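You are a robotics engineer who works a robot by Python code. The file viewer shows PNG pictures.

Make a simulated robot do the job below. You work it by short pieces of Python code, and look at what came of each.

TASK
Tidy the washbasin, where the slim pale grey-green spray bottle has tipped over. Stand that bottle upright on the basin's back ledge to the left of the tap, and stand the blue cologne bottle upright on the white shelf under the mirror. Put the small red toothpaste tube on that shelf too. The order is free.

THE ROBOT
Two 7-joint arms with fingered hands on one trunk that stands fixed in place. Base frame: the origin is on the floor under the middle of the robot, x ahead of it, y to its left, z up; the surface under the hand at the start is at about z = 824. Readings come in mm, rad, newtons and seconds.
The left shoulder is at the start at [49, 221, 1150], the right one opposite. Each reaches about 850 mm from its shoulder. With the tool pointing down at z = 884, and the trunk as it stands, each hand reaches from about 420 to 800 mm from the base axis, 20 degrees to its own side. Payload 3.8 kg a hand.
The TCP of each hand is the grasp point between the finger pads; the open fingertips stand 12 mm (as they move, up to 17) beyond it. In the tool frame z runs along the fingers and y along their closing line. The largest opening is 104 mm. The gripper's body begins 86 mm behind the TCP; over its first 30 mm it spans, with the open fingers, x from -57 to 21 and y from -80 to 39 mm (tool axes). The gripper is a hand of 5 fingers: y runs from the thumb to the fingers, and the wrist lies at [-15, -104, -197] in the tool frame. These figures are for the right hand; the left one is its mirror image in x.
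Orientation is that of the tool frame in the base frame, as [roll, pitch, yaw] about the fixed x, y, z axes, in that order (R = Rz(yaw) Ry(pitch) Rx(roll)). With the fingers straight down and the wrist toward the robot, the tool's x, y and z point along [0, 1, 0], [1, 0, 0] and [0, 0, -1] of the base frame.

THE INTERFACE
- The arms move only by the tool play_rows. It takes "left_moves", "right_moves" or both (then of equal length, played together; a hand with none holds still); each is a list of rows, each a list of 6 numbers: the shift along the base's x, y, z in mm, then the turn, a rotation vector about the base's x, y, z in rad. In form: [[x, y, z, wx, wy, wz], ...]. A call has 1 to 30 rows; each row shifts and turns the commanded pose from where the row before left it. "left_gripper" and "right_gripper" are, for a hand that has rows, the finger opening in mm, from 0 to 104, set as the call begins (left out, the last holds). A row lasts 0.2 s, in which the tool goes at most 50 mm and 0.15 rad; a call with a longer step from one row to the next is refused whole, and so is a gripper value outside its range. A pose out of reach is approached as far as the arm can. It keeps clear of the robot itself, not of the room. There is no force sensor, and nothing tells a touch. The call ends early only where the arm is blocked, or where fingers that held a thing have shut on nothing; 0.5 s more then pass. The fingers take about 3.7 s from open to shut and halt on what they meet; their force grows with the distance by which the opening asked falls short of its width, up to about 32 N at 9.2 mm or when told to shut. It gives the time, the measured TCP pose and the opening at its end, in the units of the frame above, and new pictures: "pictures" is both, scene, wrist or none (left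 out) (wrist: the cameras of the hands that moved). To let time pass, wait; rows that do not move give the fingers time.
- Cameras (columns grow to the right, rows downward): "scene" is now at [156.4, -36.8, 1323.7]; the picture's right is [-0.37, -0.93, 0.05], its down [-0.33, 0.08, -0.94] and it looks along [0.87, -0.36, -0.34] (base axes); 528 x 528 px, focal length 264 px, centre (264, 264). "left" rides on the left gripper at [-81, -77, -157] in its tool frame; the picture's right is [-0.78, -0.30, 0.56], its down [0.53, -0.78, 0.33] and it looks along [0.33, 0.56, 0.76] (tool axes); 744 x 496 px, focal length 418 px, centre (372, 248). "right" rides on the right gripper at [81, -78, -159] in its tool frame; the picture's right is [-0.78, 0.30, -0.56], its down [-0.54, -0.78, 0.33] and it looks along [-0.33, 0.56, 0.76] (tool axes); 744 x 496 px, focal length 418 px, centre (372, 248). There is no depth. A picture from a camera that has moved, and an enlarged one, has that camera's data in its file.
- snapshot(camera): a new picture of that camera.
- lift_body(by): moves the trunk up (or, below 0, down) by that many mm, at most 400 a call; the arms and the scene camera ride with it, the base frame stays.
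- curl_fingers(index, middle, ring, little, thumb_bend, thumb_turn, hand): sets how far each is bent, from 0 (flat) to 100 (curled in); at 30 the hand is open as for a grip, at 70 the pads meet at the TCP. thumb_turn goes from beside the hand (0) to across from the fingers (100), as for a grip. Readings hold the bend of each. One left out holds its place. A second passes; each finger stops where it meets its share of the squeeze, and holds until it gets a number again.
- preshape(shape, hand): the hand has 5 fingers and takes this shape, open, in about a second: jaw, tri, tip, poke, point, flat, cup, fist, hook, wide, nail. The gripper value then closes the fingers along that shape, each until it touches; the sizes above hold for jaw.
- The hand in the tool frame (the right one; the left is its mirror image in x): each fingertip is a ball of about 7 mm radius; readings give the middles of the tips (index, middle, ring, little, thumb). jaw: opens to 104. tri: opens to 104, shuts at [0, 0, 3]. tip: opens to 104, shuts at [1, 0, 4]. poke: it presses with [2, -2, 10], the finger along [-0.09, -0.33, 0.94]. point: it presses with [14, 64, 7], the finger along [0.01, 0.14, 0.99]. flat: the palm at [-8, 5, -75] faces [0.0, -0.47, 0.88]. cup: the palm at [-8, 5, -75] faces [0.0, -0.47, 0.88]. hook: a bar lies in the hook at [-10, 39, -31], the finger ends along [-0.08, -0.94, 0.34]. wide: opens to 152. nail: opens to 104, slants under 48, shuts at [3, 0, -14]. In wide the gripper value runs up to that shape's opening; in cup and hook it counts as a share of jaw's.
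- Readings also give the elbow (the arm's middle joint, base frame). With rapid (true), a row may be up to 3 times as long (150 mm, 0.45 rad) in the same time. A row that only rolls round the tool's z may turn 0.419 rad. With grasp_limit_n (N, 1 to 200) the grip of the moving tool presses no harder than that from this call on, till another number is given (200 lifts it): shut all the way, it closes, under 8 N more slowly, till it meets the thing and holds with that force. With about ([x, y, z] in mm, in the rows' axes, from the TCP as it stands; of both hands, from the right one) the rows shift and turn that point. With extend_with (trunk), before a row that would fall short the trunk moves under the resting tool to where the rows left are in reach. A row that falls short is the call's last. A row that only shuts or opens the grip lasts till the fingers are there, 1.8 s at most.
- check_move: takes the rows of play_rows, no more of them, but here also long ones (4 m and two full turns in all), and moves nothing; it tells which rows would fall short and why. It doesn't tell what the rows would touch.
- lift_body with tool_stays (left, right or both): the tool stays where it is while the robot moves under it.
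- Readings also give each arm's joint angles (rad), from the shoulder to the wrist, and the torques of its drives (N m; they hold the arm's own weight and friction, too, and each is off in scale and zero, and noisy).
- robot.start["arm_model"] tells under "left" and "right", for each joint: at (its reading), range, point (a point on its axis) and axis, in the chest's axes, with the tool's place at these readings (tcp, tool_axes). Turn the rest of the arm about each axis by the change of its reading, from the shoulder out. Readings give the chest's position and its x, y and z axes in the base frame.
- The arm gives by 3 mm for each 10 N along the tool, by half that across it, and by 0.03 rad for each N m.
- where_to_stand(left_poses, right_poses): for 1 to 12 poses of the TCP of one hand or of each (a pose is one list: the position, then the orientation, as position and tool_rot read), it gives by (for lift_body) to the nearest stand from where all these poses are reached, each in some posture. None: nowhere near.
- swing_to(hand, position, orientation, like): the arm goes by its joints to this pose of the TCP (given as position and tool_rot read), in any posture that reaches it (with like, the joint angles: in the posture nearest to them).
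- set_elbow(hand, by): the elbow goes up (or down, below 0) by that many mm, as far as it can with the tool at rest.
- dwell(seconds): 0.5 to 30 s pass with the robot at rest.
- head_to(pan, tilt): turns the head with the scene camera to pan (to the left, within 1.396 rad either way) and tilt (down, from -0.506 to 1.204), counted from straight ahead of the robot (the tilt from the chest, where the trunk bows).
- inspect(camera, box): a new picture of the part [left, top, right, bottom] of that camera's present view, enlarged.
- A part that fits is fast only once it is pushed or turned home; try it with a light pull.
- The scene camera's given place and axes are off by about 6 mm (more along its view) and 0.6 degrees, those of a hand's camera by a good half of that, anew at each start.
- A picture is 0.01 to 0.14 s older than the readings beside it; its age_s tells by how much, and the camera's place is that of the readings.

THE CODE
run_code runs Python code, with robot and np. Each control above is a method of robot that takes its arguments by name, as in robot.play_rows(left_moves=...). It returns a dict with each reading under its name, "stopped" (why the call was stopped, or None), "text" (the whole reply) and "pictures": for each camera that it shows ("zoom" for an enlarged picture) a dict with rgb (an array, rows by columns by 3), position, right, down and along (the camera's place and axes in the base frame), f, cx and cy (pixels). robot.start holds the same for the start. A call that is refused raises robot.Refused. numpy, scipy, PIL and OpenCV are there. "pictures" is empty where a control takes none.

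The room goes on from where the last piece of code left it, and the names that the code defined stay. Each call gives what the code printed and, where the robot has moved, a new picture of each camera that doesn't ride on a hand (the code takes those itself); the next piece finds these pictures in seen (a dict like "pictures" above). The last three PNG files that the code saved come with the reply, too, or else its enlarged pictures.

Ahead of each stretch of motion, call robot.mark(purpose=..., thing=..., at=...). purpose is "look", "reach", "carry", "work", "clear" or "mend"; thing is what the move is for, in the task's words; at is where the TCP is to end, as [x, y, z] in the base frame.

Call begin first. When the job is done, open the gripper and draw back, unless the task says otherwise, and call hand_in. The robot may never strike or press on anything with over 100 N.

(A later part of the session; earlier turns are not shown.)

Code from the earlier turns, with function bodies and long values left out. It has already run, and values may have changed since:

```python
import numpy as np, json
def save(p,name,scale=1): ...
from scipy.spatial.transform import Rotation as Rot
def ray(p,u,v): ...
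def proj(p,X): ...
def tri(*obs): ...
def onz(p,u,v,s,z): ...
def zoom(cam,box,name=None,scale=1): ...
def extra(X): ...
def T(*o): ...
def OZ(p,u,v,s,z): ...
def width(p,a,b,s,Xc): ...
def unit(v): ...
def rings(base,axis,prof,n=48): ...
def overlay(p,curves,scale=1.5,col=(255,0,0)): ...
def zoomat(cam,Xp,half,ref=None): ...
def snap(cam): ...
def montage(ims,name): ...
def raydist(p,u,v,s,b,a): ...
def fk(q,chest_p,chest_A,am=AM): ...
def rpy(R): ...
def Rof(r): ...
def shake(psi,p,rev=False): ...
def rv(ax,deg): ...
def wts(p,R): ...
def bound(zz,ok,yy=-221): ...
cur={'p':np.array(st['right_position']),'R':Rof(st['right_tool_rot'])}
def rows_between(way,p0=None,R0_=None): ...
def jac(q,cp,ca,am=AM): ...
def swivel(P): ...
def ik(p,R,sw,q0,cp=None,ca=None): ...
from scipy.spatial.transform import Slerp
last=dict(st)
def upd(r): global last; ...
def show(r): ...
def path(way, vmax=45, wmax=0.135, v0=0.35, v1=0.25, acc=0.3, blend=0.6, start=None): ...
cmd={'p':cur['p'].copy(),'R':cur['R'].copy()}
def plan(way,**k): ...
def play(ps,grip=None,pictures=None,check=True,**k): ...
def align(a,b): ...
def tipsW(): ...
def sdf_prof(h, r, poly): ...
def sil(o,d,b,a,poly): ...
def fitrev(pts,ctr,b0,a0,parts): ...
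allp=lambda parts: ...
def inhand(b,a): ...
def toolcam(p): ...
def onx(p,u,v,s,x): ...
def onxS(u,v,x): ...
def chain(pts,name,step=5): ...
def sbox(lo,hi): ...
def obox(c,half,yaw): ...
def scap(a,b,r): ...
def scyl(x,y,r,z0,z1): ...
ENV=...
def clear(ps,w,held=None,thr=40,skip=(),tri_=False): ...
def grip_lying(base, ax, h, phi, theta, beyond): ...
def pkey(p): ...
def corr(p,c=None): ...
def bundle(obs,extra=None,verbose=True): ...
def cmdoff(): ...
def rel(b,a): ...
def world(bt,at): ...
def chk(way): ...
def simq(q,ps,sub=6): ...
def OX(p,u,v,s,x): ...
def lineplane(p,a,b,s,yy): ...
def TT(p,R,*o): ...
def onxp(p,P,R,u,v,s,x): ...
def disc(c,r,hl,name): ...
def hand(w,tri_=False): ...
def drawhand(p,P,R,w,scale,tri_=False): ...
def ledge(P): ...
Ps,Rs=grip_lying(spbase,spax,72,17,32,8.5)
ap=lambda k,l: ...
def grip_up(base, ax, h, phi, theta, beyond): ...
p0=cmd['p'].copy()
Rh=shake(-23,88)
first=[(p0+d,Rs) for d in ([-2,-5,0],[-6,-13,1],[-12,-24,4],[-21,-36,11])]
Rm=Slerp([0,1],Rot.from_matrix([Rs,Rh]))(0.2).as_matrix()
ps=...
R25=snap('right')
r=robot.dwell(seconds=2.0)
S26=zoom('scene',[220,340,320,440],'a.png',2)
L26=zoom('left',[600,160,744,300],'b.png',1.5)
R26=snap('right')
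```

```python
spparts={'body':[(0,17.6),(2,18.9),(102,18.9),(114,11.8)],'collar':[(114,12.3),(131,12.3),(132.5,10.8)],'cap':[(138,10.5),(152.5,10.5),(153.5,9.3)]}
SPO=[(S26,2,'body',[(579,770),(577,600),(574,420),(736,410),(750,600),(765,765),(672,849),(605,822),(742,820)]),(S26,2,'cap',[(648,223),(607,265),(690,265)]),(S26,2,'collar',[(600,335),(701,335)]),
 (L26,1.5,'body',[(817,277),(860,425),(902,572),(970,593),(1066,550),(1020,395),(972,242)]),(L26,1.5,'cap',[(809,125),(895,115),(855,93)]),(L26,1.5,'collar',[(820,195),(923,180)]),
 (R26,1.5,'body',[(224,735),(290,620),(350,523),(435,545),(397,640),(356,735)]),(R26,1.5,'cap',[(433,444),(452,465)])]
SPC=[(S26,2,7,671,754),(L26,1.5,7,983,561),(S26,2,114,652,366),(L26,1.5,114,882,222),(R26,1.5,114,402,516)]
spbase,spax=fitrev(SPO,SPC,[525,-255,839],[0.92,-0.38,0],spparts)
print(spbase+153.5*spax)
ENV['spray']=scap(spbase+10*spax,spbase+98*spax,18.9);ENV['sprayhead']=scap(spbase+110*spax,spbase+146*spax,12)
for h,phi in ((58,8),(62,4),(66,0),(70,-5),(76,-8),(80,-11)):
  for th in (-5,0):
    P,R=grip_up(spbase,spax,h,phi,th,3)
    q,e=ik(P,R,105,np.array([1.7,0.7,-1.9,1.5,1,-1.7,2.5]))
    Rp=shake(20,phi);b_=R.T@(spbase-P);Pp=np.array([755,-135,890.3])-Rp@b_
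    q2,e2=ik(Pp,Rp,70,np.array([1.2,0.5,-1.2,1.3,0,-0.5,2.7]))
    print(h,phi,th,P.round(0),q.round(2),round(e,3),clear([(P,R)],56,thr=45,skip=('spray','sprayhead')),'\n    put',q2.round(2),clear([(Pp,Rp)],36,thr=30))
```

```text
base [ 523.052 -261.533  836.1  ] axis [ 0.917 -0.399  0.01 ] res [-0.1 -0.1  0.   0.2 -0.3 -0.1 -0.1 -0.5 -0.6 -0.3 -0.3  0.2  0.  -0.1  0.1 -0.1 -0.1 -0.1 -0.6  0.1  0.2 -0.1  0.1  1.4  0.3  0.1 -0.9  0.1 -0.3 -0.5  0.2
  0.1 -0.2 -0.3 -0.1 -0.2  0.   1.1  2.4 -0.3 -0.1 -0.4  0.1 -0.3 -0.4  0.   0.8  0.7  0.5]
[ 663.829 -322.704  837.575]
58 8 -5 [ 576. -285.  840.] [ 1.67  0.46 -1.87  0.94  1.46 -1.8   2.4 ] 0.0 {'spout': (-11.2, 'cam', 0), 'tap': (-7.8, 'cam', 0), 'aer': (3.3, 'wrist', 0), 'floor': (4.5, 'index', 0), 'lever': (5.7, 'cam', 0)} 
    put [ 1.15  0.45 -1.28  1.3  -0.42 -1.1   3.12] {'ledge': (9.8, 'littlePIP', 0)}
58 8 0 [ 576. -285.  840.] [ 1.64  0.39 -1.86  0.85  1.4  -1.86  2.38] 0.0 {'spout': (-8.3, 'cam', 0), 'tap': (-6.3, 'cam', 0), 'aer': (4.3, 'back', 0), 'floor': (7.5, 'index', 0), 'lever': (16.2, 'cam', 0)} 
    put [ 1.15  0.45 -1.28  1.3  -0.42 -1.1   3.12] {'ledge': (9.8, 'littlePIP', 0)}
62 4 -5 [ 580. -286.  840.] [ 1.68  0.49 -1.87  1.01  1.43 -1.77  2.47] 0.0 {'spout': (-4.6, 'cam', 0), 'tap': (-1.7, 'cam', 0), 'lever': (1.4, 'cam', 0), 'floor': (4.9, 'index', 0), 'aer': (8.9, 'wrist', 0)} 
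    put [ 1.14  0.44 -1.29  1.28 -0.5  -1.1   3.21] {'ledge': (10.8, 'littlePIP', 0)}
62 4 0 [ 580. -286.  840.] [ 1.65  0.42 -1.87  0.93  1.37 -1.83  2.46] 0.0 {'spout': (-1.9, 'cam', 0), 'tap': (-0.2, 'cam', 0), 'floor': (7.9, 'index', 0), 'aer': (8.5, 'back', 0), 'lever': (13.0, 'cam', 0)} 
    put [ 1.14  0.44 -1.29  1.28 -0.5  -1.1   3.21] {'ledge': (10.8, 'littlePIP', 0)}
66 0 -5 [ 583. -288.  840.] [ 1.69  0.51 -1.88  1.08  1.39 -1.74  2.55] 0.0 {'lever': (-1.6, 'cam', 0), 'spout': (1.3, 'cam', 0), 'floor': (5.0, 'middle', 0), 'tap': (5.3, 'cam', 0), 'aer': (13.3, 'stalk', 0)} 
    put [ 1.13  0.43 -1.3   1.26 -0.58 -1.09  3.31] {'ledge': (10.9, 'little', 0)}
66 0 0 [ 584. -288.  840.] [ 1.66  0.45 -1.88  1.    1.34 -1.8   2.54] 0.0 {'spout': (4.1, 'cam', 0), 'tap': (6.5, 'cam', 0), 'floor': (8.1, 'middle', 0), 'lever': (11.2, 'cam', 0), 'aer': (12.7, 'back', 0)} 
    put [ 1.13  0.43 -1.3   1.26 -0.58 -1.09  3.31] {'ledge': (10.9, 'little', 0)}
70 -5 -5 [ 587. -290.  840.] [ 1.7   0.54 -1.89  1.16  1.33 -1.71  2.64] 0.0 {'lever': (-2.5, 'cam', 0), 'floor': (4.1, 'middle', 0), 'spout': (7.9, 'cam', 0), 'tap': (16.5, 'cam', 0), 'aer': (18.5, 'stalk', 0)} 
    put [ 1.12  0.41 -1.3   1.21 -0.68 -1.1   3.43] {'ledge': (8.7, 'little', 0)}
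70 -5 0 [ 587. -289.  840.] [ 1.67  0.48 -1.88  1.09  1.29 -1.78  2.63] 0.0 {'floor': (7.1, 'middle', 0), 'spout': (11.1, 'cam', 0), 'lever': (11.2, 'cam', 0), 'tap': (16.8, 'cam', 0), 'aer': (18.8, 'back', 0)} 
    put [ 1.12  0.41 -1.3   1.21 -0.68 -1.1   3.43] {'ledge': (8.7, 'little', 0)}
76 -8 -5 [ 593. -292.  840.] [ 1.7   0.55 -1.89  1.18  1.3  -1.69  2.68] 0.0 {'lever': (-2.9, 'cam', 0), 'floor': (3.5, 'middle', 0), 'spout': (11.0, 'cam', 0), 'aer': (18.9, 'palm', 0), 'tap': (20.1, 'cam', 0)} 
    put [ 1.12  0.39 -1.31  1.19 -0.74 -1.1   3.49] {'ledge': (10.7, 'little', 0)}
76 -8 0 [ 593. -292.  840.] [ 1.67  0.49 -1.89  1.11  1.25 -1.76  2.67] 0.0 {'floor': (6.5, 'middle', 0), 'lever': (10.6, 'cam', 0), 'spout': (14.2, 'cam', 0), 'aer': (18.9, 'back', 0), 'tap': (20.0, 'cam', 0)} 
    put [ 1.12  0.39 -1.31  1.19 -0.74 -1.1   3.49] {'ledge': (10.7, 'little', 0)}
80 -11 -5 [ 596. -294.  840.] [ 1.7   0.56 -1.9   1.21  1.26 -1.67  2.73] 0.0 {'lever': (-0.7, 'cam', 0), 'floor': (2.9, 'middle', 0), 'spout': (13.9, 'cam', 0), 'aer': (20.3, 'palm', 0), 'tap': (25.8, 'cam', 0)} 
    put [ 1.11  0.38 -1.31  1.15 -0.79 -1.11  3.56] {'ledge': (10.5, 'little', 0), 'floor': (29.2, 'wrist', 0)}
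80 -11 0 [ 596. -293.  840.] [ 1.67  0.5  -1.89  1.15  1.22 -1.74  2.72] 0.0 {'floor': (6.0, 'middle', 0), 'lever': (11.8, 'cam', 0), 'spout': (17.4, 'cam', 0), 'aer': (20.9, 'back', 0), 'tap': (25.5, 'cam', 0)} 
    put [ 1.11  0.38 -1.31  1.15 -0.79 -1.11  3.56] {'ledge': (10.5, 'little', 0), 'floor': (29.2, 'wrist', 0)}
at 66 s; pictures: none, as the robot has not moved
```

```python
ENV['floor']=lambda P:P[:,2]-(818+np.minimum(4.5e-4*(P[:,1]+275)**2,35)+np.clip(P[:,0]-660,0,40)**2*0.005)
for h,phi in ((40,12),(45,10),(48,8)):
  for th in (0,5):
    P,R=grip_lying(spbase,spax,h,phi,th,3)
    for sw in (45,90):
        q,e=ik(P,R,sw,np.array([1.2,0.8,-1.2,1.1,1.3,-1.3,-1]));print('   ',sw,q.round(2),round(e,3))
    Rp=shake(-30,phi,True);b_=R.T@(spbase-P);Pp=np.array([760,-135,890.3])-Rp@b_
    print(h,phi,th,P.round(0),clear([(P-k*R[:,2],R) for k in (0,20,40)],56,thr=45,skip=('spray','sprayhead')),'\n    put',clear([(Pp,Rp)],36,thr=50))
Pg,Rg=grip_lying(spbase,spax,44,11,2,3);sbt,sat=Rg.T@(spbase-Pg),Rg.T@spax
Ppre=Pg+[0,0,50]-15*spax
psA=plan([(Pg+[-25,-15,85],Slerp([0,1],Rot.from_matrix([cmd['R'],Rg]))(0.8).as_matrix()),(Ppre,Rg)],vmax=20,wmax=0.12,v0=0.3,v1=0.2,acc=0.2,blend=1.0)
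print(len(psA),clear(psA,60,thr=60),chk(psA+[(Pg,Rg)]));Q=simq(last['right_joint angles'],psA+[(Pg,Rg)]);print(Q.round(2)[::2])
held=np.vstack(rings(sbt,sat,allp(spparts)+[(30,18.9),(60,18.9)],16))
Rsp=shake(-30,11,True);Psp=np.array([760,-135,890.3])-Rsp@sbt
psC=path([(Pg+[-8,0,30],Rg),([520,-230,930],Slerp([0,1],Rot.from_matrix([Rg,Rsp]))(0.4).as_matrix()),([620,-140,985],Rsp),(Psp+[-30,0,28],Rsp),(Psp+[0,0,15],Rsp),(Psp,Rsp)],start=(Pg,Rg),vmax=35)
print(len(psC),clear(psC,32,held,thr=60,skip=('spray','sprayhead')));print(chk(psA[1::2]+[(Pg,Rg)]+psC[1::2]+[psC[-1]]));print(simq(Q[-1,:7],psC).round(2)[::2])
```

```text
45 [ 0.93  0.65 -0.45  1.1   1.43 -1.58 -1.  ] 0.0
    90 [ 1.42  0.9  -1.46  1.11  2.14 -1.2  -1.08] 0.0
40 12 0 [ 560. -277.  839.] {'aer': (-6.9, 'back', 2), 'spout': (0.2, 'back', 2), 'floor': (7.8, 'middle', 0)} 
    put {'ledge': (26.4, 'index', 0), 'floor': (26.7, 'cam', 0)}
    45 [ 0.9   0.66 -0.42  1.1   1.51 -1.55 -1.05] 0.0
    90 [ 1.38  0.92 -1.44  1.1   2.22 -1.19 -1.16] 0.0
40 12 5 [ 560. -278.  839.] {'aer': (-1.5, 'back', 2), 'spout': (6.2, 'back', 2), 'floor': (7.4, 'thumb', 0)} 
    put {'ledge': (26.4, 'index', 0), 'floor': (26.7, 'cam', 0)}
    45 [ 0.92  0.65 -0.45  1.12  1.42 -1.56 -1.01] 0.0
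    90 [ 1.42  0.91 -1.46  1.12  2.12 -1.18 -1.09] 0.0
45 10 0 [ 564. -279.  840.] {'aer': (-8.8, 'back', 2), 'spout': (-1.5, 'back', 2), 'floor': (8.2, 'middle', 0)} 
    put {'floor': (25.5, 'cam', 0), 'ledge': (31.4, 'index', 0)}
    45 [ 0.89  0.67 -0.42  1.11  1.5  -1.53 -1.06] 0.0
    90 [ 1.39  0.93 -1.44  1.11  2.21 -1.16 -1.17] 0.0
45 10 5 [ 564. -280.  840.] {'aer': (-2.3, 'back', 2), 'spout': (4.5, 'back', 2), 'floor': (7.4, 'thumb', 0)} 
    put {'floor': (25.5, 'cam', 0), 'ledge': (31.4, 'index', 0)}
    45 [ 0.91  0.66 -0.44  1.15  1.4  -1.53 -1.02] 0.0
    90 [ 1.42  0.92 -1.46  1.15  2.1  -1.15 -1.09] 0.0
48 8 0 [ 567. -281.  840.] {'aer': (-8.9, 'back', 2), 'spout': (-2.1, 'back', 2), 'floor': (8.6, 'middle', 0)} 
    put {'floor': (22.4, 'cam', 0), 'ledge': (34.2, 'indexDIP', 0)}
    45 [ 0.88  0.67 -0.41  1.14  1.48 -1.5  -1.07] 0.0
    90 [ 1.38  0.95 -1.44  1.14  2.19 -1.12 -1.18] 0.0
48 8 5 [ 567. -281.  840.] {'aer': (-1.6, 'back', 2), 'spout': (3.7, 'back', 2), 'floor': (7.3, 'thumb', 0)} 
    put {'floor': (22.4, 'cam', 0), 'ledge': (34.2, 'indexDIP', 0)}
17 {'aer': (2.3, 'little', 16), 'spout': (5.9, 'back', 16), 'spray': (34.7, 'middle', 16), 'sprayhead': (58.7, 'little', 16), 'floor': (59.0, 'middle', 16)} every row is in reach
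[[ 0.9   1.47 -1.04  2.08  0.27 -0.69  1.71 93.05]
 [ 0.93  1.49 -1.06  2.05  0.43 -0.55  1.49 94.  ]
 [ 0.99  1.5  -1.09  1.98  0.91 -0.41  0.91 93.99]
 [ 1.05  1.46 -1.09  1.88  1.54 -0.45  0.15 92.09]
 [ 1.07  1.39 -1.05  1.76  1.86 -0.65 -0.31 88.31]
 [ 1.12  1.28 -1.02  1.63  1.96 -0.9  -0.56 83.57]
 [ 1.18  1.14 -1.02  1.47  1.97 -1.13 -0.75 78.98]
 [ 1.22  1.01 -1.05  1.33  1.95 -1.27 -0.88 76.4 ]
 [ 1.24  0.95 -1.07  1.26  1.94 -1.33 -0.94 75.52]]
20 {'ledge': (0.3, 'held', 19), 'aer': (2.3, 'held', 4), 'spout': (3.7, 'held', 5), 'floor': (9.2, 'held', 0), 'front': (25.8, 'cam', 13)}
every row is in reach
[[ 1.21  0.89 -1.08  1.15  1.93 -1.29 -1.04 75.95]
 [ 1.2   1.03 -1.07  1.43  1.86 -1.18 -0.91 77.88]
 [ 1.19  1.19 -1.09  1.8   1.63 -0.96 -0.72 81.45]
 [ 1.19  1.27 -1.11  2.06  1.26 -0.85 -0.46 83.18]
 [ 1.18  1.18 -1.13  2.14  0.81 -0.86 -0.24 81.  ]
 [ 1.14  1.05 -1.15  2.15  0.38 -0.93 -0.12 77.47]
 [ 1.1   0.9  -1.2   2.08 -0.02 -0.99 -0.07 73.78]
 [ 1.11  0.76 -1.22  1.88 -0.2  -0.92 -0.06 71.68]
 [ 1.16  0.61 -1.23  1.57 -0.21 -0.77 -0.05 70.59]
 [ 1.17  0.51 -1.23  1.36 -0.27 -0.65 -0.01 69.47]]
at 66 s; pictures: scene
```

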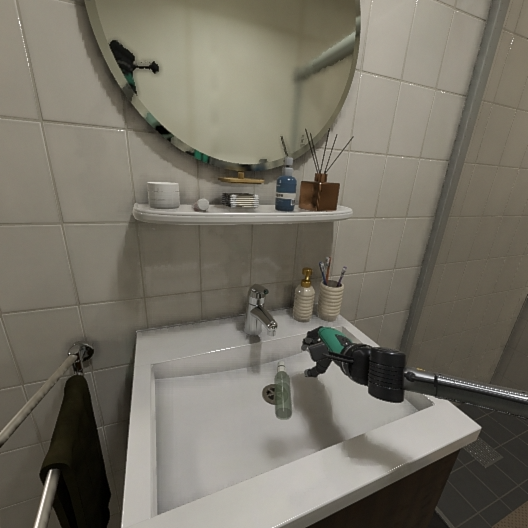

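```python
for h,phi,th in ((38,10,5),(38,7,5),(42,7,6)):
    P,R=grip_lying(spbase,spax,h,phi,th,3);print(h,phi,th,clear([(P,R)],60))
    for k in (0,15,30,50,80):
        print(k,[min(v[0] for kk,v in clear([(P+[0,0,k]-l*spax,R)],60,thr=200).items() if kk in('aer','spout')) for l in (0,10,20,30,45)])
Pg,Rg=grip_lying(spbase,spax,39,8,5,3);sbt,sat=Rg.T@(spbase-Pg),Rg.T@spax
up=-unit(Rg[:,2]-spax*(Rg[:,2]@spax))
Ppre=Pg+45*up-30*spax
psA=plan([(Pg+[-45,-10,85],Slerp([0,1],Rot.from_matrix([cmd['R'],Rg]))(0.8).as_matrix()),(Ppre,Rg)],vmax=18,wmax=0.12,v0=0.3,v1=0.2,acc=0.2,blend=1.0)
print(len(psA),Ppre,clear(psA,60,thr=60),chk(psA+[(Pg,Rg)]));Q=simq(last['right_joint angles'],psA+[(Pg,Rg)]);print(Q.round(2)[::2])
print(clear(path([(Pg,Rg)],start=(Ppre,Rg),vmax=5),60))
```

```text
38 10 5 {'floor': (7.2, 'thumb', 0), 'spray': (10.6, 'thumb', 0), 'aer': (26.7, 'back', 0), 'sprayhead': (27.6, 'littleDIP', 0), 'spout': (36.5, 'back', 0)}
0 [26.7, 31.6, 36.2, 41.6, 51.5]
15 [16.5, 22.1, 27.2, 33.7, 45.0]
30 [8.0, 12.9, 19.2, 26.9, 39.8]
50 [-1.4, 5.9, 14.4, 23.0, 35.9]
80 [-7.6, 0.7, 9.8, 19.1, 33.4]
38 7 5 {'floor': (7.1, 'thumb', 0), 'spray': (10.6, 'thumb', 0), 'aer': (27.2, 'back', 0), 'sprayhead': (28.6, 'little', 0), 'spout': (36.6, 'back', 0)}
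0 [27.2, 31.8, 36.8, 42.8, 53.5]
15 [17.9, 22.5, 28.4, 35.5, 47.6]
30 [8.0, 13.5, 20.8, 29.1, 42.5]
50 [0.3, 8.5, 17.0, 25.3, 38.6]
80 [-5.5, 3.5, 12.9, 22.4, 36.9]
42 7 6 {'floor': (6.5, 'thumb', 0), 'spray': (10.6, 'thumb', 0), 'aer': (26.1, 'back', 0), 'sprayhead': (26.3, 'little', 0), 'spout': (35.7, 'back', 0)}
0 [26.1, 31.3, 35.6, 41.2, 51.4]
15 [16.1, 21.3, 26.7, 33.3, 44.8]
30 [7.2, 11.7, 18.4, 26.3, 39.3]
50 [-1.7, 5.6, 14.3, 22.4, 35.4]
80 [-8.3, 0.3, 9.4, 18.9, 33.3]
17 [ 529.218 -268.773  884.001] {'aer': (27.0, 'little', 16), 'spout': (27.6, 'little', 16), 'spray': (30.2, 'middle', 16), 'floor': (51.9, 'thumb', 16)} every row is in reach
[[ 0.9   1.47 -1.05  2.08  0.26 -0.69  1.72 93.15]
 [ 0.92  1.5  -1.06  2.07  0.39 -0.55  1.53 94.55]
 [ 0.96  1.53 -1.08  2.02  0.8  -0.39  1.01 95.32]
 [ 1.01  1.51 -1.08  1.94  1.47 -0.39  0.22 94.32]
 [ 1.03  1.47 -1.05  1.86  1.87 -0.55 -0.31 91.63]
 [ 1.05  1.39 -1.01  1.76  2.   -0.78 -0.58 87.7 ]
 [ 1.1   1.25 -1.01  1.63  2.02 -1.   -0.77 82.95]
 [ 1.14  1.13 -1.03  1.5   1.99 -1.15 -0.9  79.69]
 [ 1.16  1.07 -1.04  1.43  1.98 -1.2  -0.95 78.48]]
{'floor': (7.1, 'thumb', 13), 'spray': (10.6, 'thumb', 12), 'aer': (20.9, 'little', 5), 'spout': (27.2, 'little', 2), 'sprayhead': (27.8, 'little', 13)}
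at 66 s; pictures: scene
```

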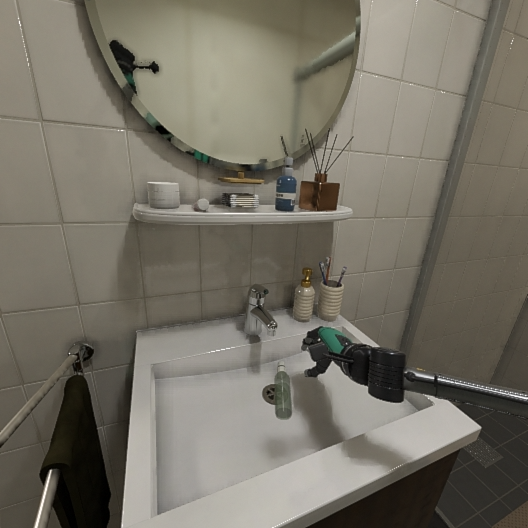

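```python
robot.mark(purpose='reach',thing='slim pale grey-green spray bottle',at=Pg.round(1).tolist())
r=play(psA,grip=62,pictures='wrist')
R27=snap('right')
cv=rings(spbase,spax,allp(spparts))+list(tipsW())
overlay(R27,cv,1.5).save('a.png')
S27=zoom('scene',[210,290,360,440]);overlay(S27,cv,2).save('b.png')
```

```text
17 rows; err [ 0.882 -0.227 -1.501] [ 0.003 -0.001  0.003]
stopped None t 70.1
  right_position [530.1, -269.0, 882.5]
  right_tool_rot [3.05, -0.13, 2.747]
  right_gripper_width 61.4
  right_bend [46.0, 46.0, 46.0, 46.0, 47.0, 100.0]
  right_fingertips [[6.7, 38.0, 4.5], [-10.6, 38.6, 4.1], [-27.3, 38.9, -0.2], [-42.1, 41.1, -11.7], [-0.5, -39.0, 3.6]]
  right_joint angles [1.18, 1.072, -1.082, 1.428, 2.0, -1.192, -0.969]
  right_joint torques [14.42, 4.66, 8.68, 2.52, 0.64, 0.39, 0.07]
  right_elbow [199.5, -468.5, 1078.3]
  chest position [10.6, 0.2, 1155.7]
at 70 s; pictures: scene, a.png, b.png
```

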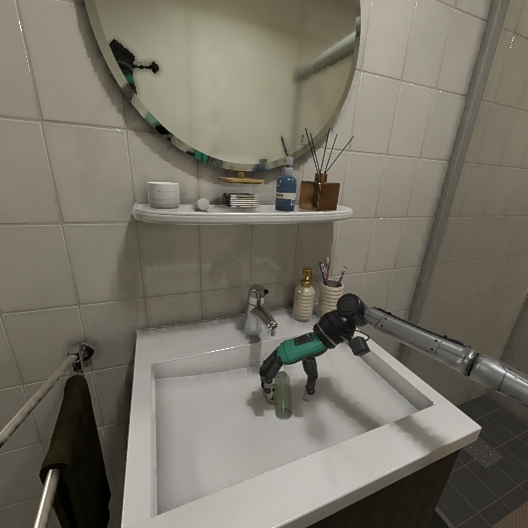

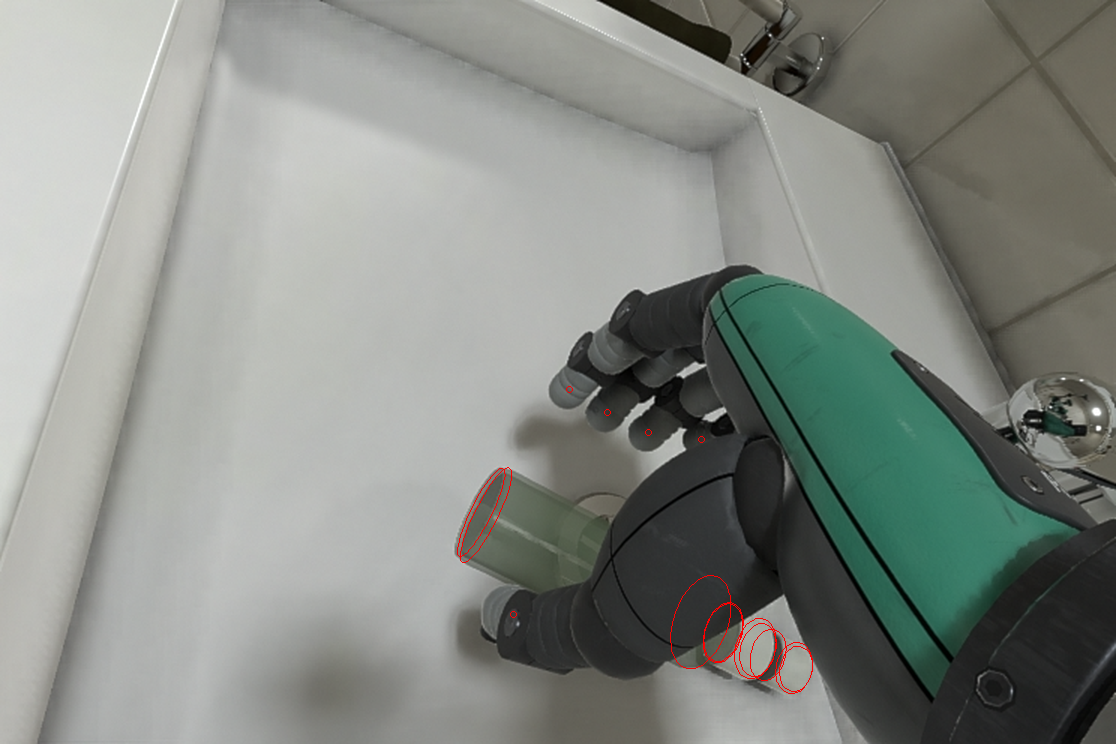

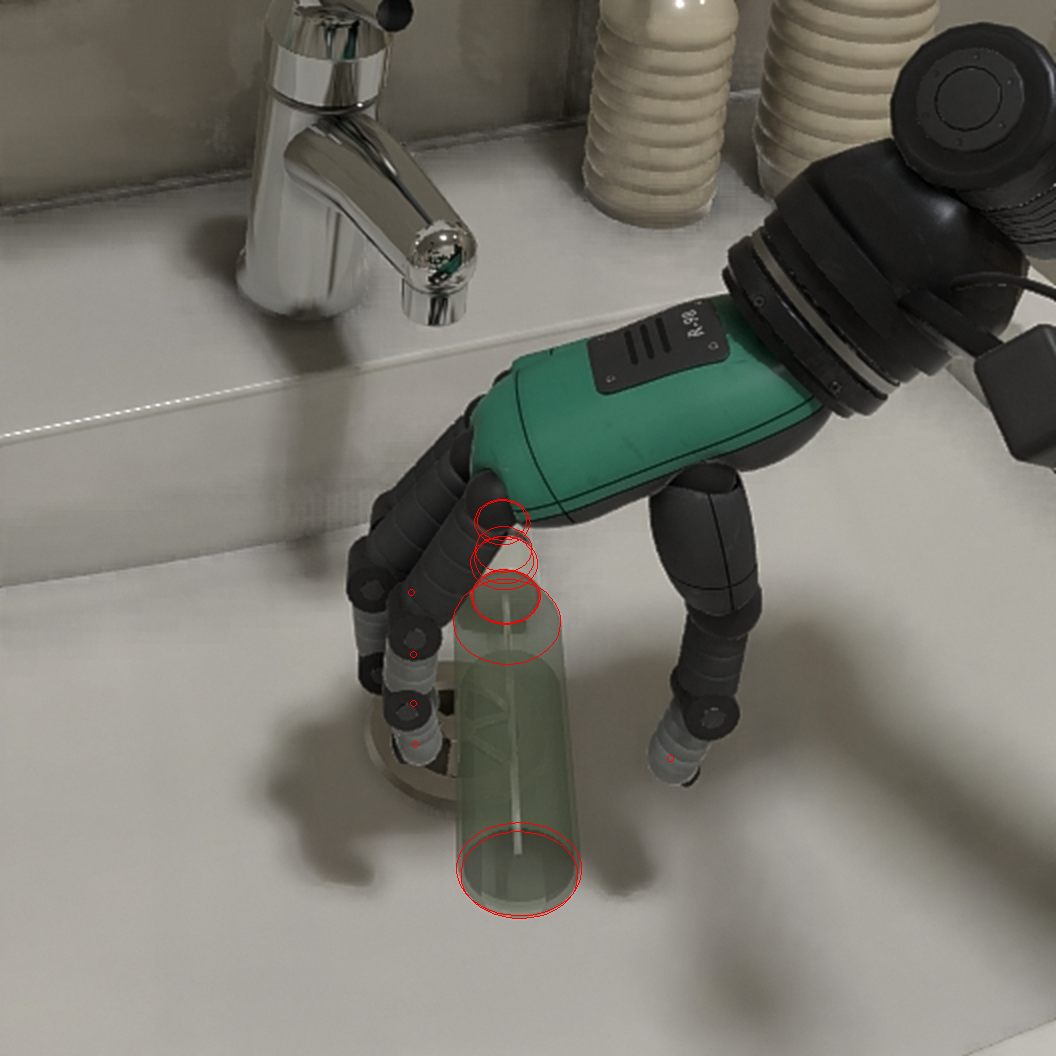

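```python
Pg=Pg+[0,0,0.8]
r=play(plan([(Pg,Rg)],vmax=14,v1=0.2),pictures='wrist')
R28=snap('right')
cv=rings(spbase,spax,allp(spparts))+list(tipsW())
overlay(R28,cv,1.5).save('a.png')
S28=zoom('scene',[235,335,335,435]);overlay(S28,cv,2).save('b.png');rel(spbase,spax)
```

```text
7 rows; err [ 1.011  1.403 -2.363] [ 0.005 -0.003  0.   ]
stopped None t 71.7
  right_position [559.7, -275.9, 837.9]
  right_tool_rot [3.048, -0.129, 2.745]
  right_gripper_width 61.4
  right_bend [46.0, 46.0, 46.0, 46.0, 47.0, 100.0]
  right_fingertips [[6.7, 38.0, 4.5], [-10.6, 38.6, 4.1], [-27.3, 38.9, -0.2], [-42.1, 41.1, -11.7], [-0.5, -39.0, 3.6]]
  right_joint angles [1.159, 0.93, -1.086, 1.192, 1.981, -1.203, -1.1]
  right_joint torques [15.84, 4.48, 7.99, 2.69, 0.66, 0.26, 0.01]
  right_elbow [224.0, -438.9, 1060.2]
  chest position [10.5, 0.1, 1155.7]
32.1 [15.8 36.3  1.4] 39.6
49.3 [16.1 37.  -0.5] 40.4
66.4 [16.1 37.2  1.5] 40.5
82.7 [16.6 38.4 11. ] 43.2
39.4 [-14.7 -34.   -5.8] 37.5
at 72 s; pictures: scene, a.png, b.png
```

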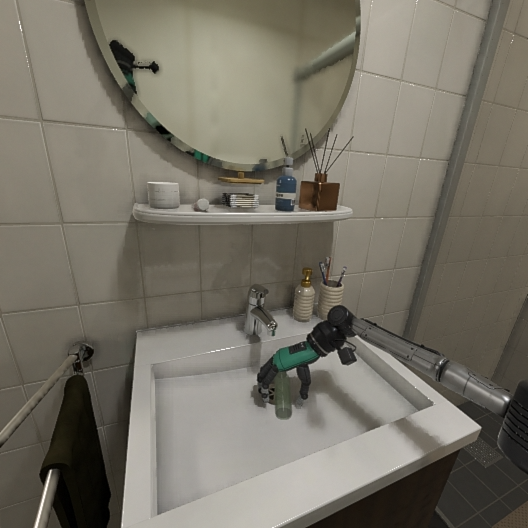

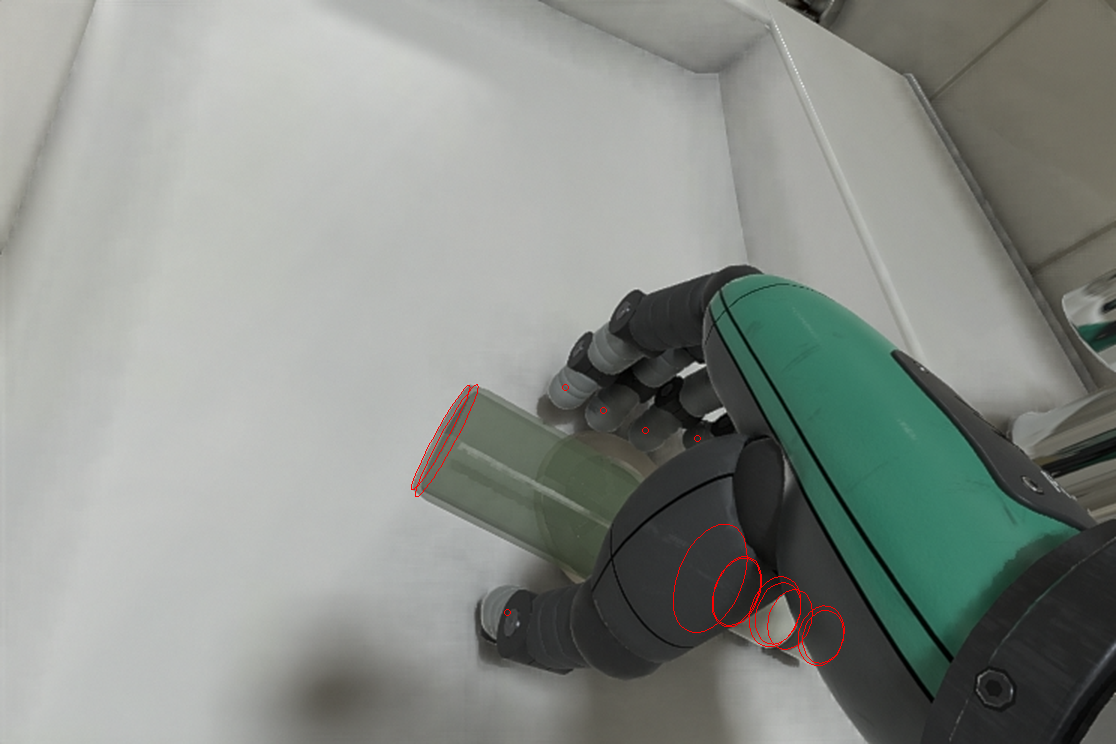

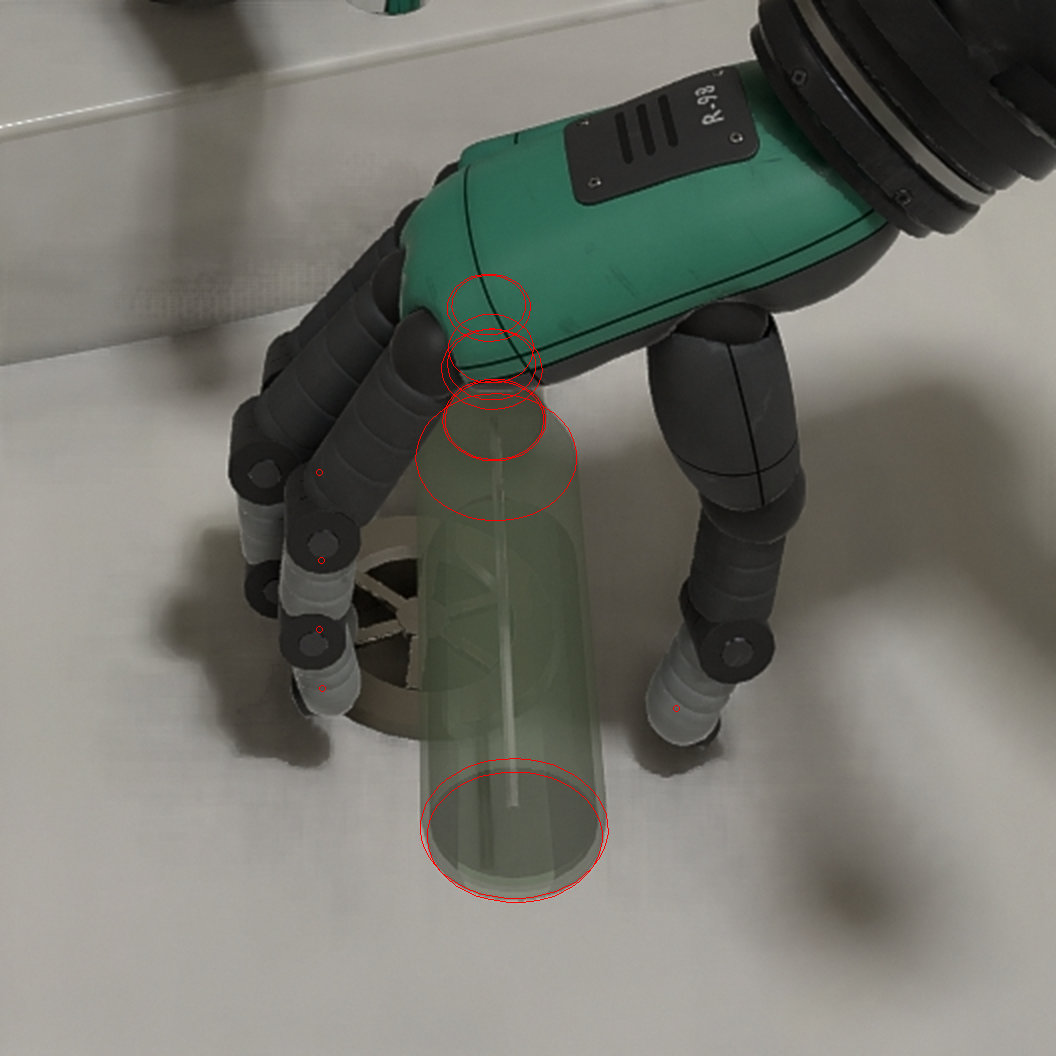

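```python
r=play([(Pg+[0,0,0.8],Rg)]*7,grip=0,grasp_limit_n=22)
RZ29=zoom('right',[250,230,580,460],'a.png',1.5)
S29=zoom('scene',[235,335,335,435]);overlay(S29,rings(spbase,spax,allp(spparts))+list(tipsW()),2).save('b.png');rel(spbase,spax)
sbt,sat=inhand(spbase,spax);print(sbt,sat)
```

```text
7 rows; err [-0.589  1.103 -1.663] [ 0.004 -0.004  0.   ]
stopped None t 74.7
  right_position [558.1, -276.2, 839.4]
  right_tool_rot [3.048, -0.127, 2.745]
  right_gripper_width 29.1
  right_bend [59.0, 59.0, 60.0, 63.0, 56.0, 100.0]
  right_fingertips [[6.9, 21.5, 4.1], [-11.4, 22.1, 4.1], [-27.1, 20.9, 1.1], [-42.5, 18.0, -12.4], [1.0, -23.9, 3.1]]
  right_joint angles [1.159, 0.935, -1.086, 1.199, 1.979, -1.201, -1.096]
  right_joint torques [15.32, 4.61, 8.15, 2.58, 0.78, 0.18, 0.03]
  right_elbow [222.6, -439.4, 1060.9]
  chest position [10.5, 0.2, 1155.7]
30.6 [ 8.8 20.4  1.8] 22.3
48.7 [ 9.2 21.1 -0.6] 23.1
64.7 [ 8.7 20.   0.1] 21.8
81.8 [ 7.  16.4 11. ] 21.0
36.6 [ -9.2 -21.1  -2.2] 23.1
[37.269 -0.765  8.05 ] [-0.991 -0.001 -0.137]
at 75 s; pictures: scene, a.png, b.png
```

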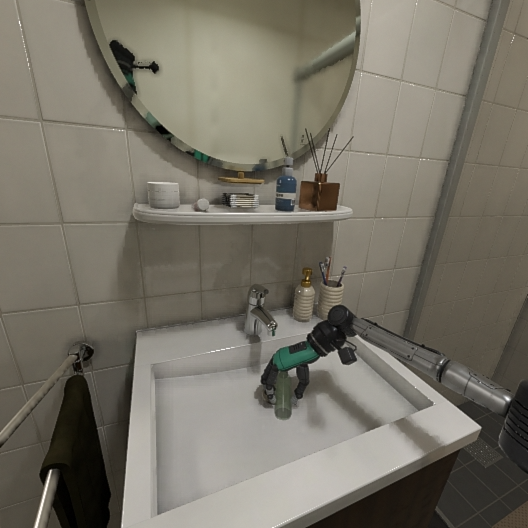

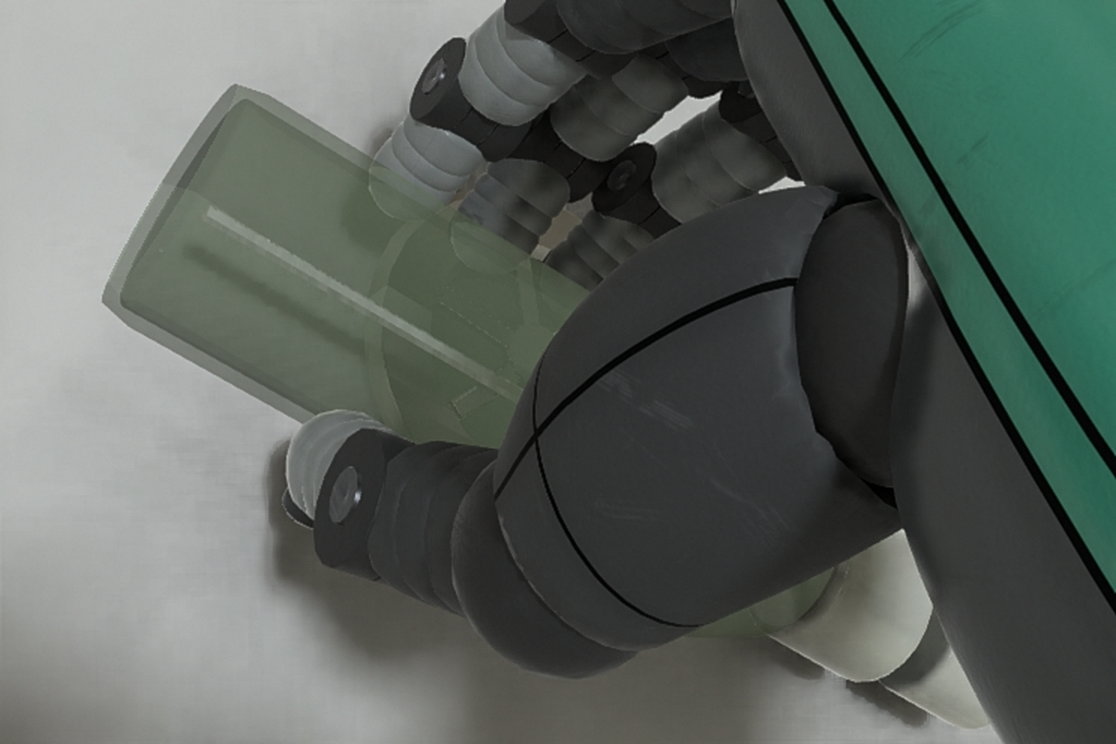

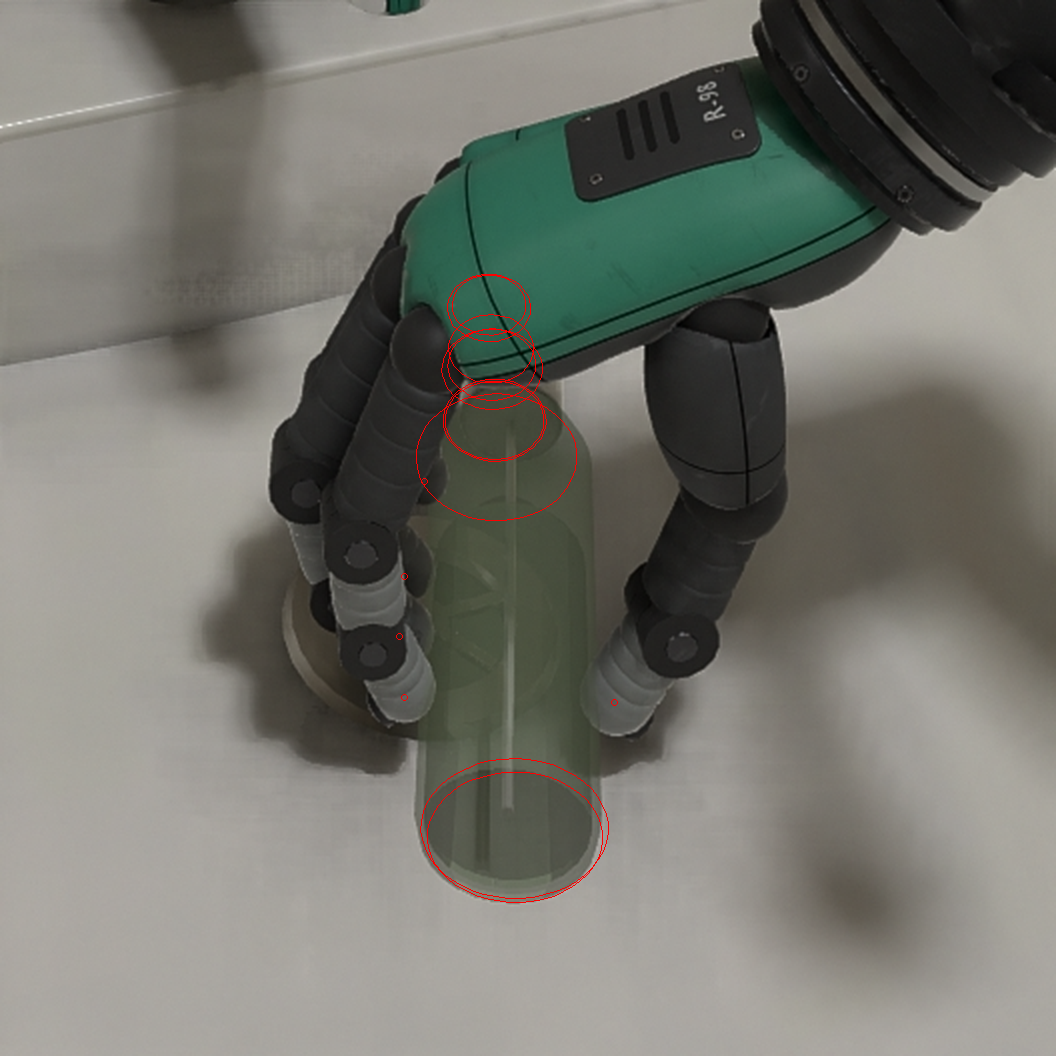

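```python
held=np.vstack(rings(sbt,sat,allp(spparts)+[(30,18.9),(60,18.9)],16))
robot.mark(purpose='carry',thing='slim pale grey-green spray bottle',at=[760,-135,929])
ps=plan([(Pg+[0,0,12]-4*spax,Rg),(Pg+[0,0,35]-30*spax,Rg)],vmax=16,v1=0.4,blend=0.4);print(clear(ps,32,held,skip=('spray','sprayhead')))
r=play(ps)
RZ30=zoom('right',[250,230,580,460],'a.png',1.5)
S30=zoom('scene',[235,335,335,435]);overlay(S30,rings(*world(sbt,sat),allp(spparts)),2).save('b.png')
```

```text
{'floor': (5.8, 'held', 0), 'aer': (20.4, 'little', 2), 'spout': (27.4, 'back', 2), 'ledge': (28.2, 'held', 0)}
5 rows; err [0.724 1.048 0.225] [ 0.005 -0.003 -0.002]
stopped None t 76.1
  right_position [531.9, -264.3, 875.2]
  right_tool_rot [3.048, -0.129, 2.743]
  right_gripper_width 29.2
  right_bend [59.0, 59.0, 60.0, 63.0, 56.0, 100.0]
  right_fingertips [[6.9, 21.5, 4.1], [-11.4, 22.1, 4.1], [-28.6, 20.6, 0.8], [-43.2, 18.5, -12.1], [0.3, -24.4, 2.6]]
  right_joint angles [1.185, 1.059, -1.108, 1.422, 2.0, -1.168, -0.97]
  right_joint torques [14.7, 4.2, 9.5, 2.15, 0.98, 0.31, 0.0]
  right_elbow [197.7, -464.1, 1079.9]
  chest position [10.6, 0.1, 1155.7]
at 76 s; pictures: scene, a.png, b.png
```

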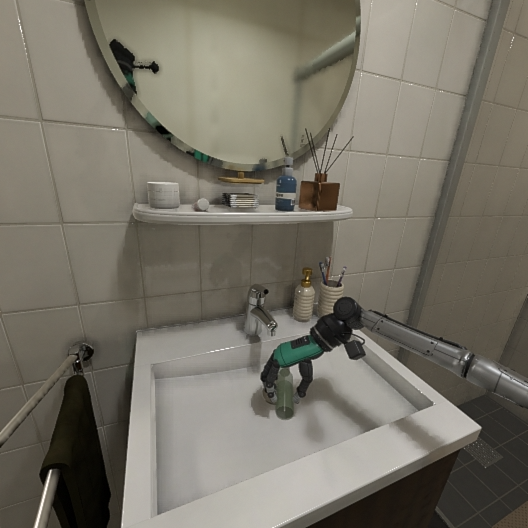

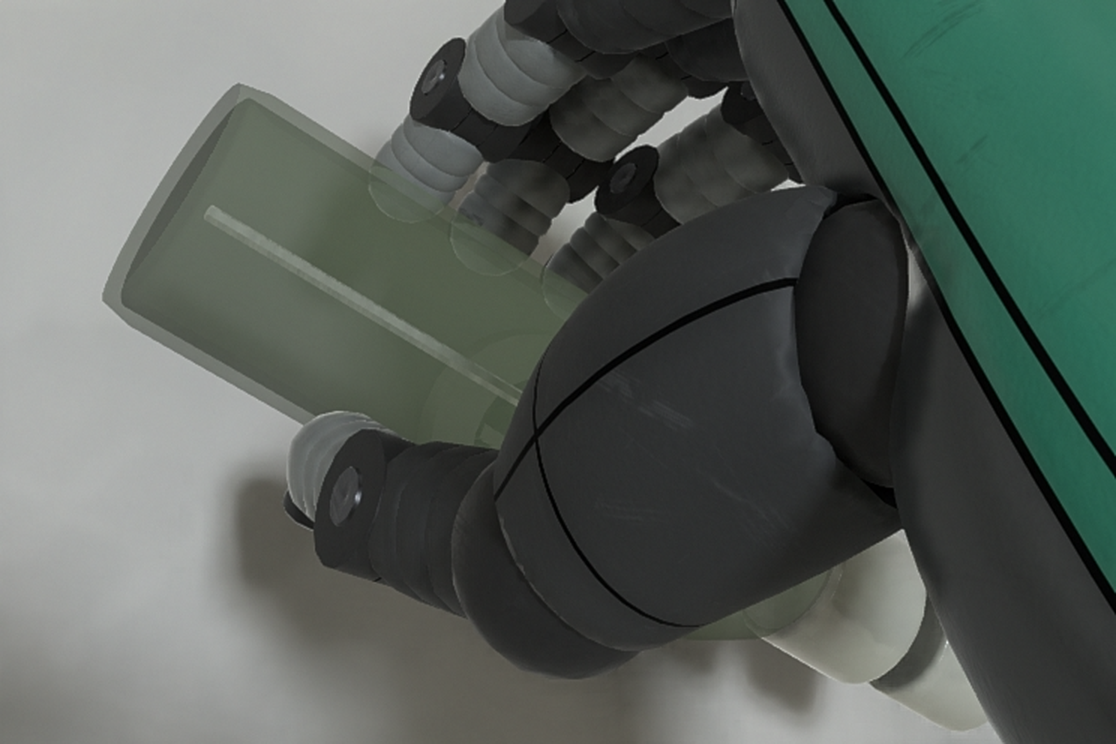

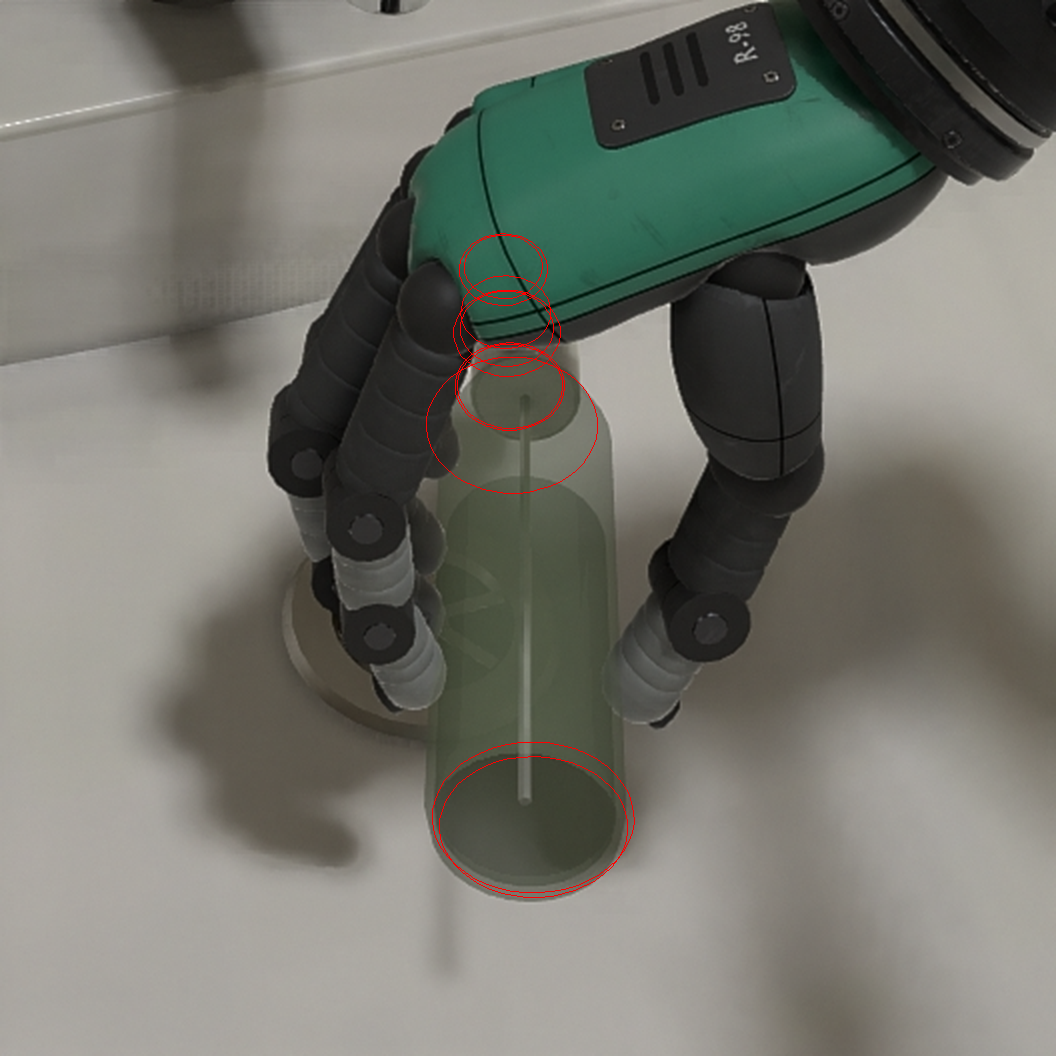

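```python
b,a=fitrev([(S30,2,'body',[(424,810),(627,815),(525,902),(612,440),(617,600)]),(RZ30,1.5,'body',[(238,84),(160,186),(102,298),(340,141),(560,275),(200,362),(290,414)]),(RZ30,1.5,'collar',[(810,665),(860,683)]),(RZ30,1.5,'cap',[(920,714),(972,730)])],
 [(S30,2,7,525,801),(RZ30,1.5,7,208,211),(S30,2,114,525,398)],*world(sbt,sat),spparts)
sbt,sat=inhand(b,a);print(sbt,sat)
held=np.vstack(rings(sbt,sat,allp(spparts)+[(30,18.9),(60,18.9)],16))
Rsp=shake(-28,8,True);Rsp=align(Rsp@sat,[0,0,1])@Rsp;Psp=np.array([762,-140,890.])-Rsp@sbt;print(Psp)
SL=Slerp([0,1],Rot.from_matrix([Rg,Rsp]))
ps=plan([([535,-205,915],SL(0.3).as_matrix()),([640,-140,972],SL(0.92).as_matrix()),(Psp+[-45,0,32],Rsp),(Psp+[0,0,16],Rsp)],vmax=30,wmax=0.12,v1=0.15,acc=0.22,blend=0.9)
print(len(ps),clear(ps,32,held,thr=60,skip=('spray','sprayhead')),clear([(Psp,Rsp)],60,held,thr=60,skip=('spray','sprayhead')));print(chk(ps+[(Psp,Rsp)]));print(simq(last['right_joint angles'],ps).round(2)[::2])
```

```text
base [ 495.705 -247.344  871.71 ] axis [ 0.893 -0.449 -0.011] res [ 0.2  0.  -1.  -0.7 -0.7  0.2  0.4  0.8 -0.7 -0.1  0.1  0.2  0.4  0.5  0.1  0.7 -0.2 -0.7  0.2  0.2  1.2  0.6  0.2 -1.2  0.9]
[39.158  0.768  8.709] [-0.991 -0.056 -0.124]
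[ 759.344 -136.91   929.914]
20 {'aer': (0.8, 'held', 4), 'spout': (4.4, 'held', 5), 'ledge': (16.0, 'held', 19), 'floor': (34.0, 'cam', 19), 'front': (36.6, 'cam', 12)} {'ledge': (0.0, 'held', 0), 'floor': (18.0, 'cam', 0), 'wall': (55.0, 'middle', 0)}
every row is in reach
[[ 1.19  1.08 -1.11  1.48  1.97 -1.13 -0.95 80.64]
 [ 1.2   1.14 -1.13  1.67  1.82 -1.   -0.84 81.56]
 [ 1.23  1.17 -1.16  1.89  1.5  -0.86 -0.63 82.21]
 [ 1.25  1.14 -1.19  1.99  1.14 -0.82 -0.43 81.52]
 [ 1.24  1.06 -1.21  2.03  0.76 -0.84 -0.28 79.88]
 [ 1.2   0.97 -1.22  2.03  0.4  -0.87 -0.18 77.58]
 [ 1.16  0.86 -1.24  1.96  0.07 -0.9  -0.14 75.17]
 [ 1.16  0.74 -1.26  1.78 -0.15 -0.83 -0.11 73.4 ]
 [ 1.17  0.61 -1.26  1.52 -0.26 -0.7  -0.08 72.04]
 [ 1.19  0.54 -1.26  1.37 -0.29 -0.62 -0.05 71.26]]
at 76 s; pictures: scene
```

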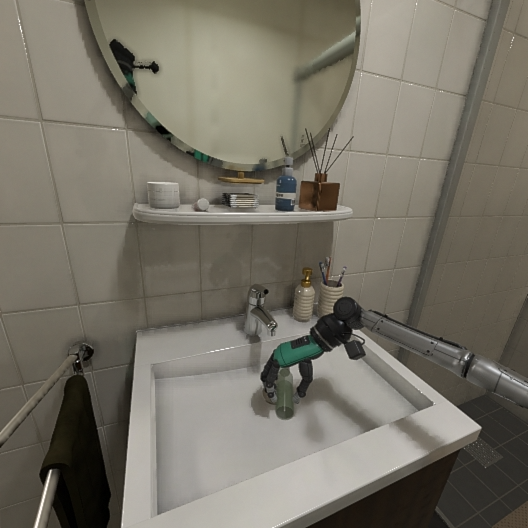

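```python
ps=plan([([522,-178,900],SL(0.13).as_matrix()),([570,-140,950],SL(0.6).as_matrix()),([650,-135,972],SL(0.97).as_matrix()),(Psp+[-45,0,32],Rsp),(Psp+[0,0,16],Rsp)],vmax=30,wmax=0.12,v1=0.15,acc=0.22,blend=0.8)
c=clear(ps,32,held,thr=80,skip=('spray','sprayhead'));print(len(ps),c);print(simq(last['right_joint angles'],ps).round(2)[::3])
assert min(c['aer'][0],c['spout'][0],c['front'][0])>25
robot.mark(purpose='carry',thing='slim pale grey-green spray bottle',at=Psp.round(1).tolist())
r=play(ps)
cv=rings(*world(sbt,sat),allp(spparts))
RZ31=zoom('right',[230,230,580,470],'a.png',1.5)
S31=zoomat('scene',cur['p']+[0,0,35],44);save(S31,'b.png',2)
L31=zoomat('left',cur['p']+[0,0,35],50);save(L31,'c.png',1.5)
```

```text
22 {'ledge': (16.0, 'held', 21), 'aer': (28.3, 'little', 0), 'spout': (29.7, 'back', 0), 'front': (31.0, 'cam', 14), 'floor': (34.0, 'cam', 21), 'wall': (61.6, 'middle', 21), 'rimL': (76.5, 'back', 21)}
[[ 1.19  1.07 -1.11  1.47  1.97 -1.14 -0.94 80.47]
 [ 1.23  1.09 -1.15  1.74  1.74 -0.98 -0.69 80.5 ]
 [ 1.29  1.07 -1.21  1.95  1.3  -0.88 -0.42 80.56]
 [ 1.29  1.01 -1.24  2.07  0.78 -0.9  -0.2  79.59]
 [ 1.24  0.91 -1.28  2.04  0.29 -0.94 -0.11 77.82]
 [ 1.19  0.79 -1.32  1.88 -0.14 -0.89 -0.06 76.16]
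 [ 1.22  0.62 -1.32  1.52 -0.27 -0.71 -0.02 75.04]
 [ 1.23  0.53 -1.32  1.34 -0.3  -0.62  0.   74.34]]
22 rows; err [ 2.256  2.81  -0.114] [0.003 0.001 0.002]
stopped None t 80.9
  right_position [761.6, -134.1, 945.8]
  right_tool_rot [-2.738, 1.433, 3.055]
  right_gripper_width 28.4
  right_bend [59.0, 59.0, 60.0, 63.0, 56.0, 100.0]
  right_fingertips [[6.9, 21.5, 4.1], [-11.4, 22.1, 4.1], [-26.6, 20.6, -0.4], [-42.7, 18.6, -12.1], [-0.1, -24.7, 2.9]]
  right_joint angles [1.215, 0.517, -1.297, 1.325, -0.309, -0.609, -0.003]
  right_joint torques [19.48, 0.76, 9.04, 4.25, -0.94, 0.0, 0.01]
  right_elbow [286.9, -340.4, 1030.4]
  chest position [10.5, 0.2, 1156.3]
at 81 s; pictures: scene, a.png, b.png, c.png
```

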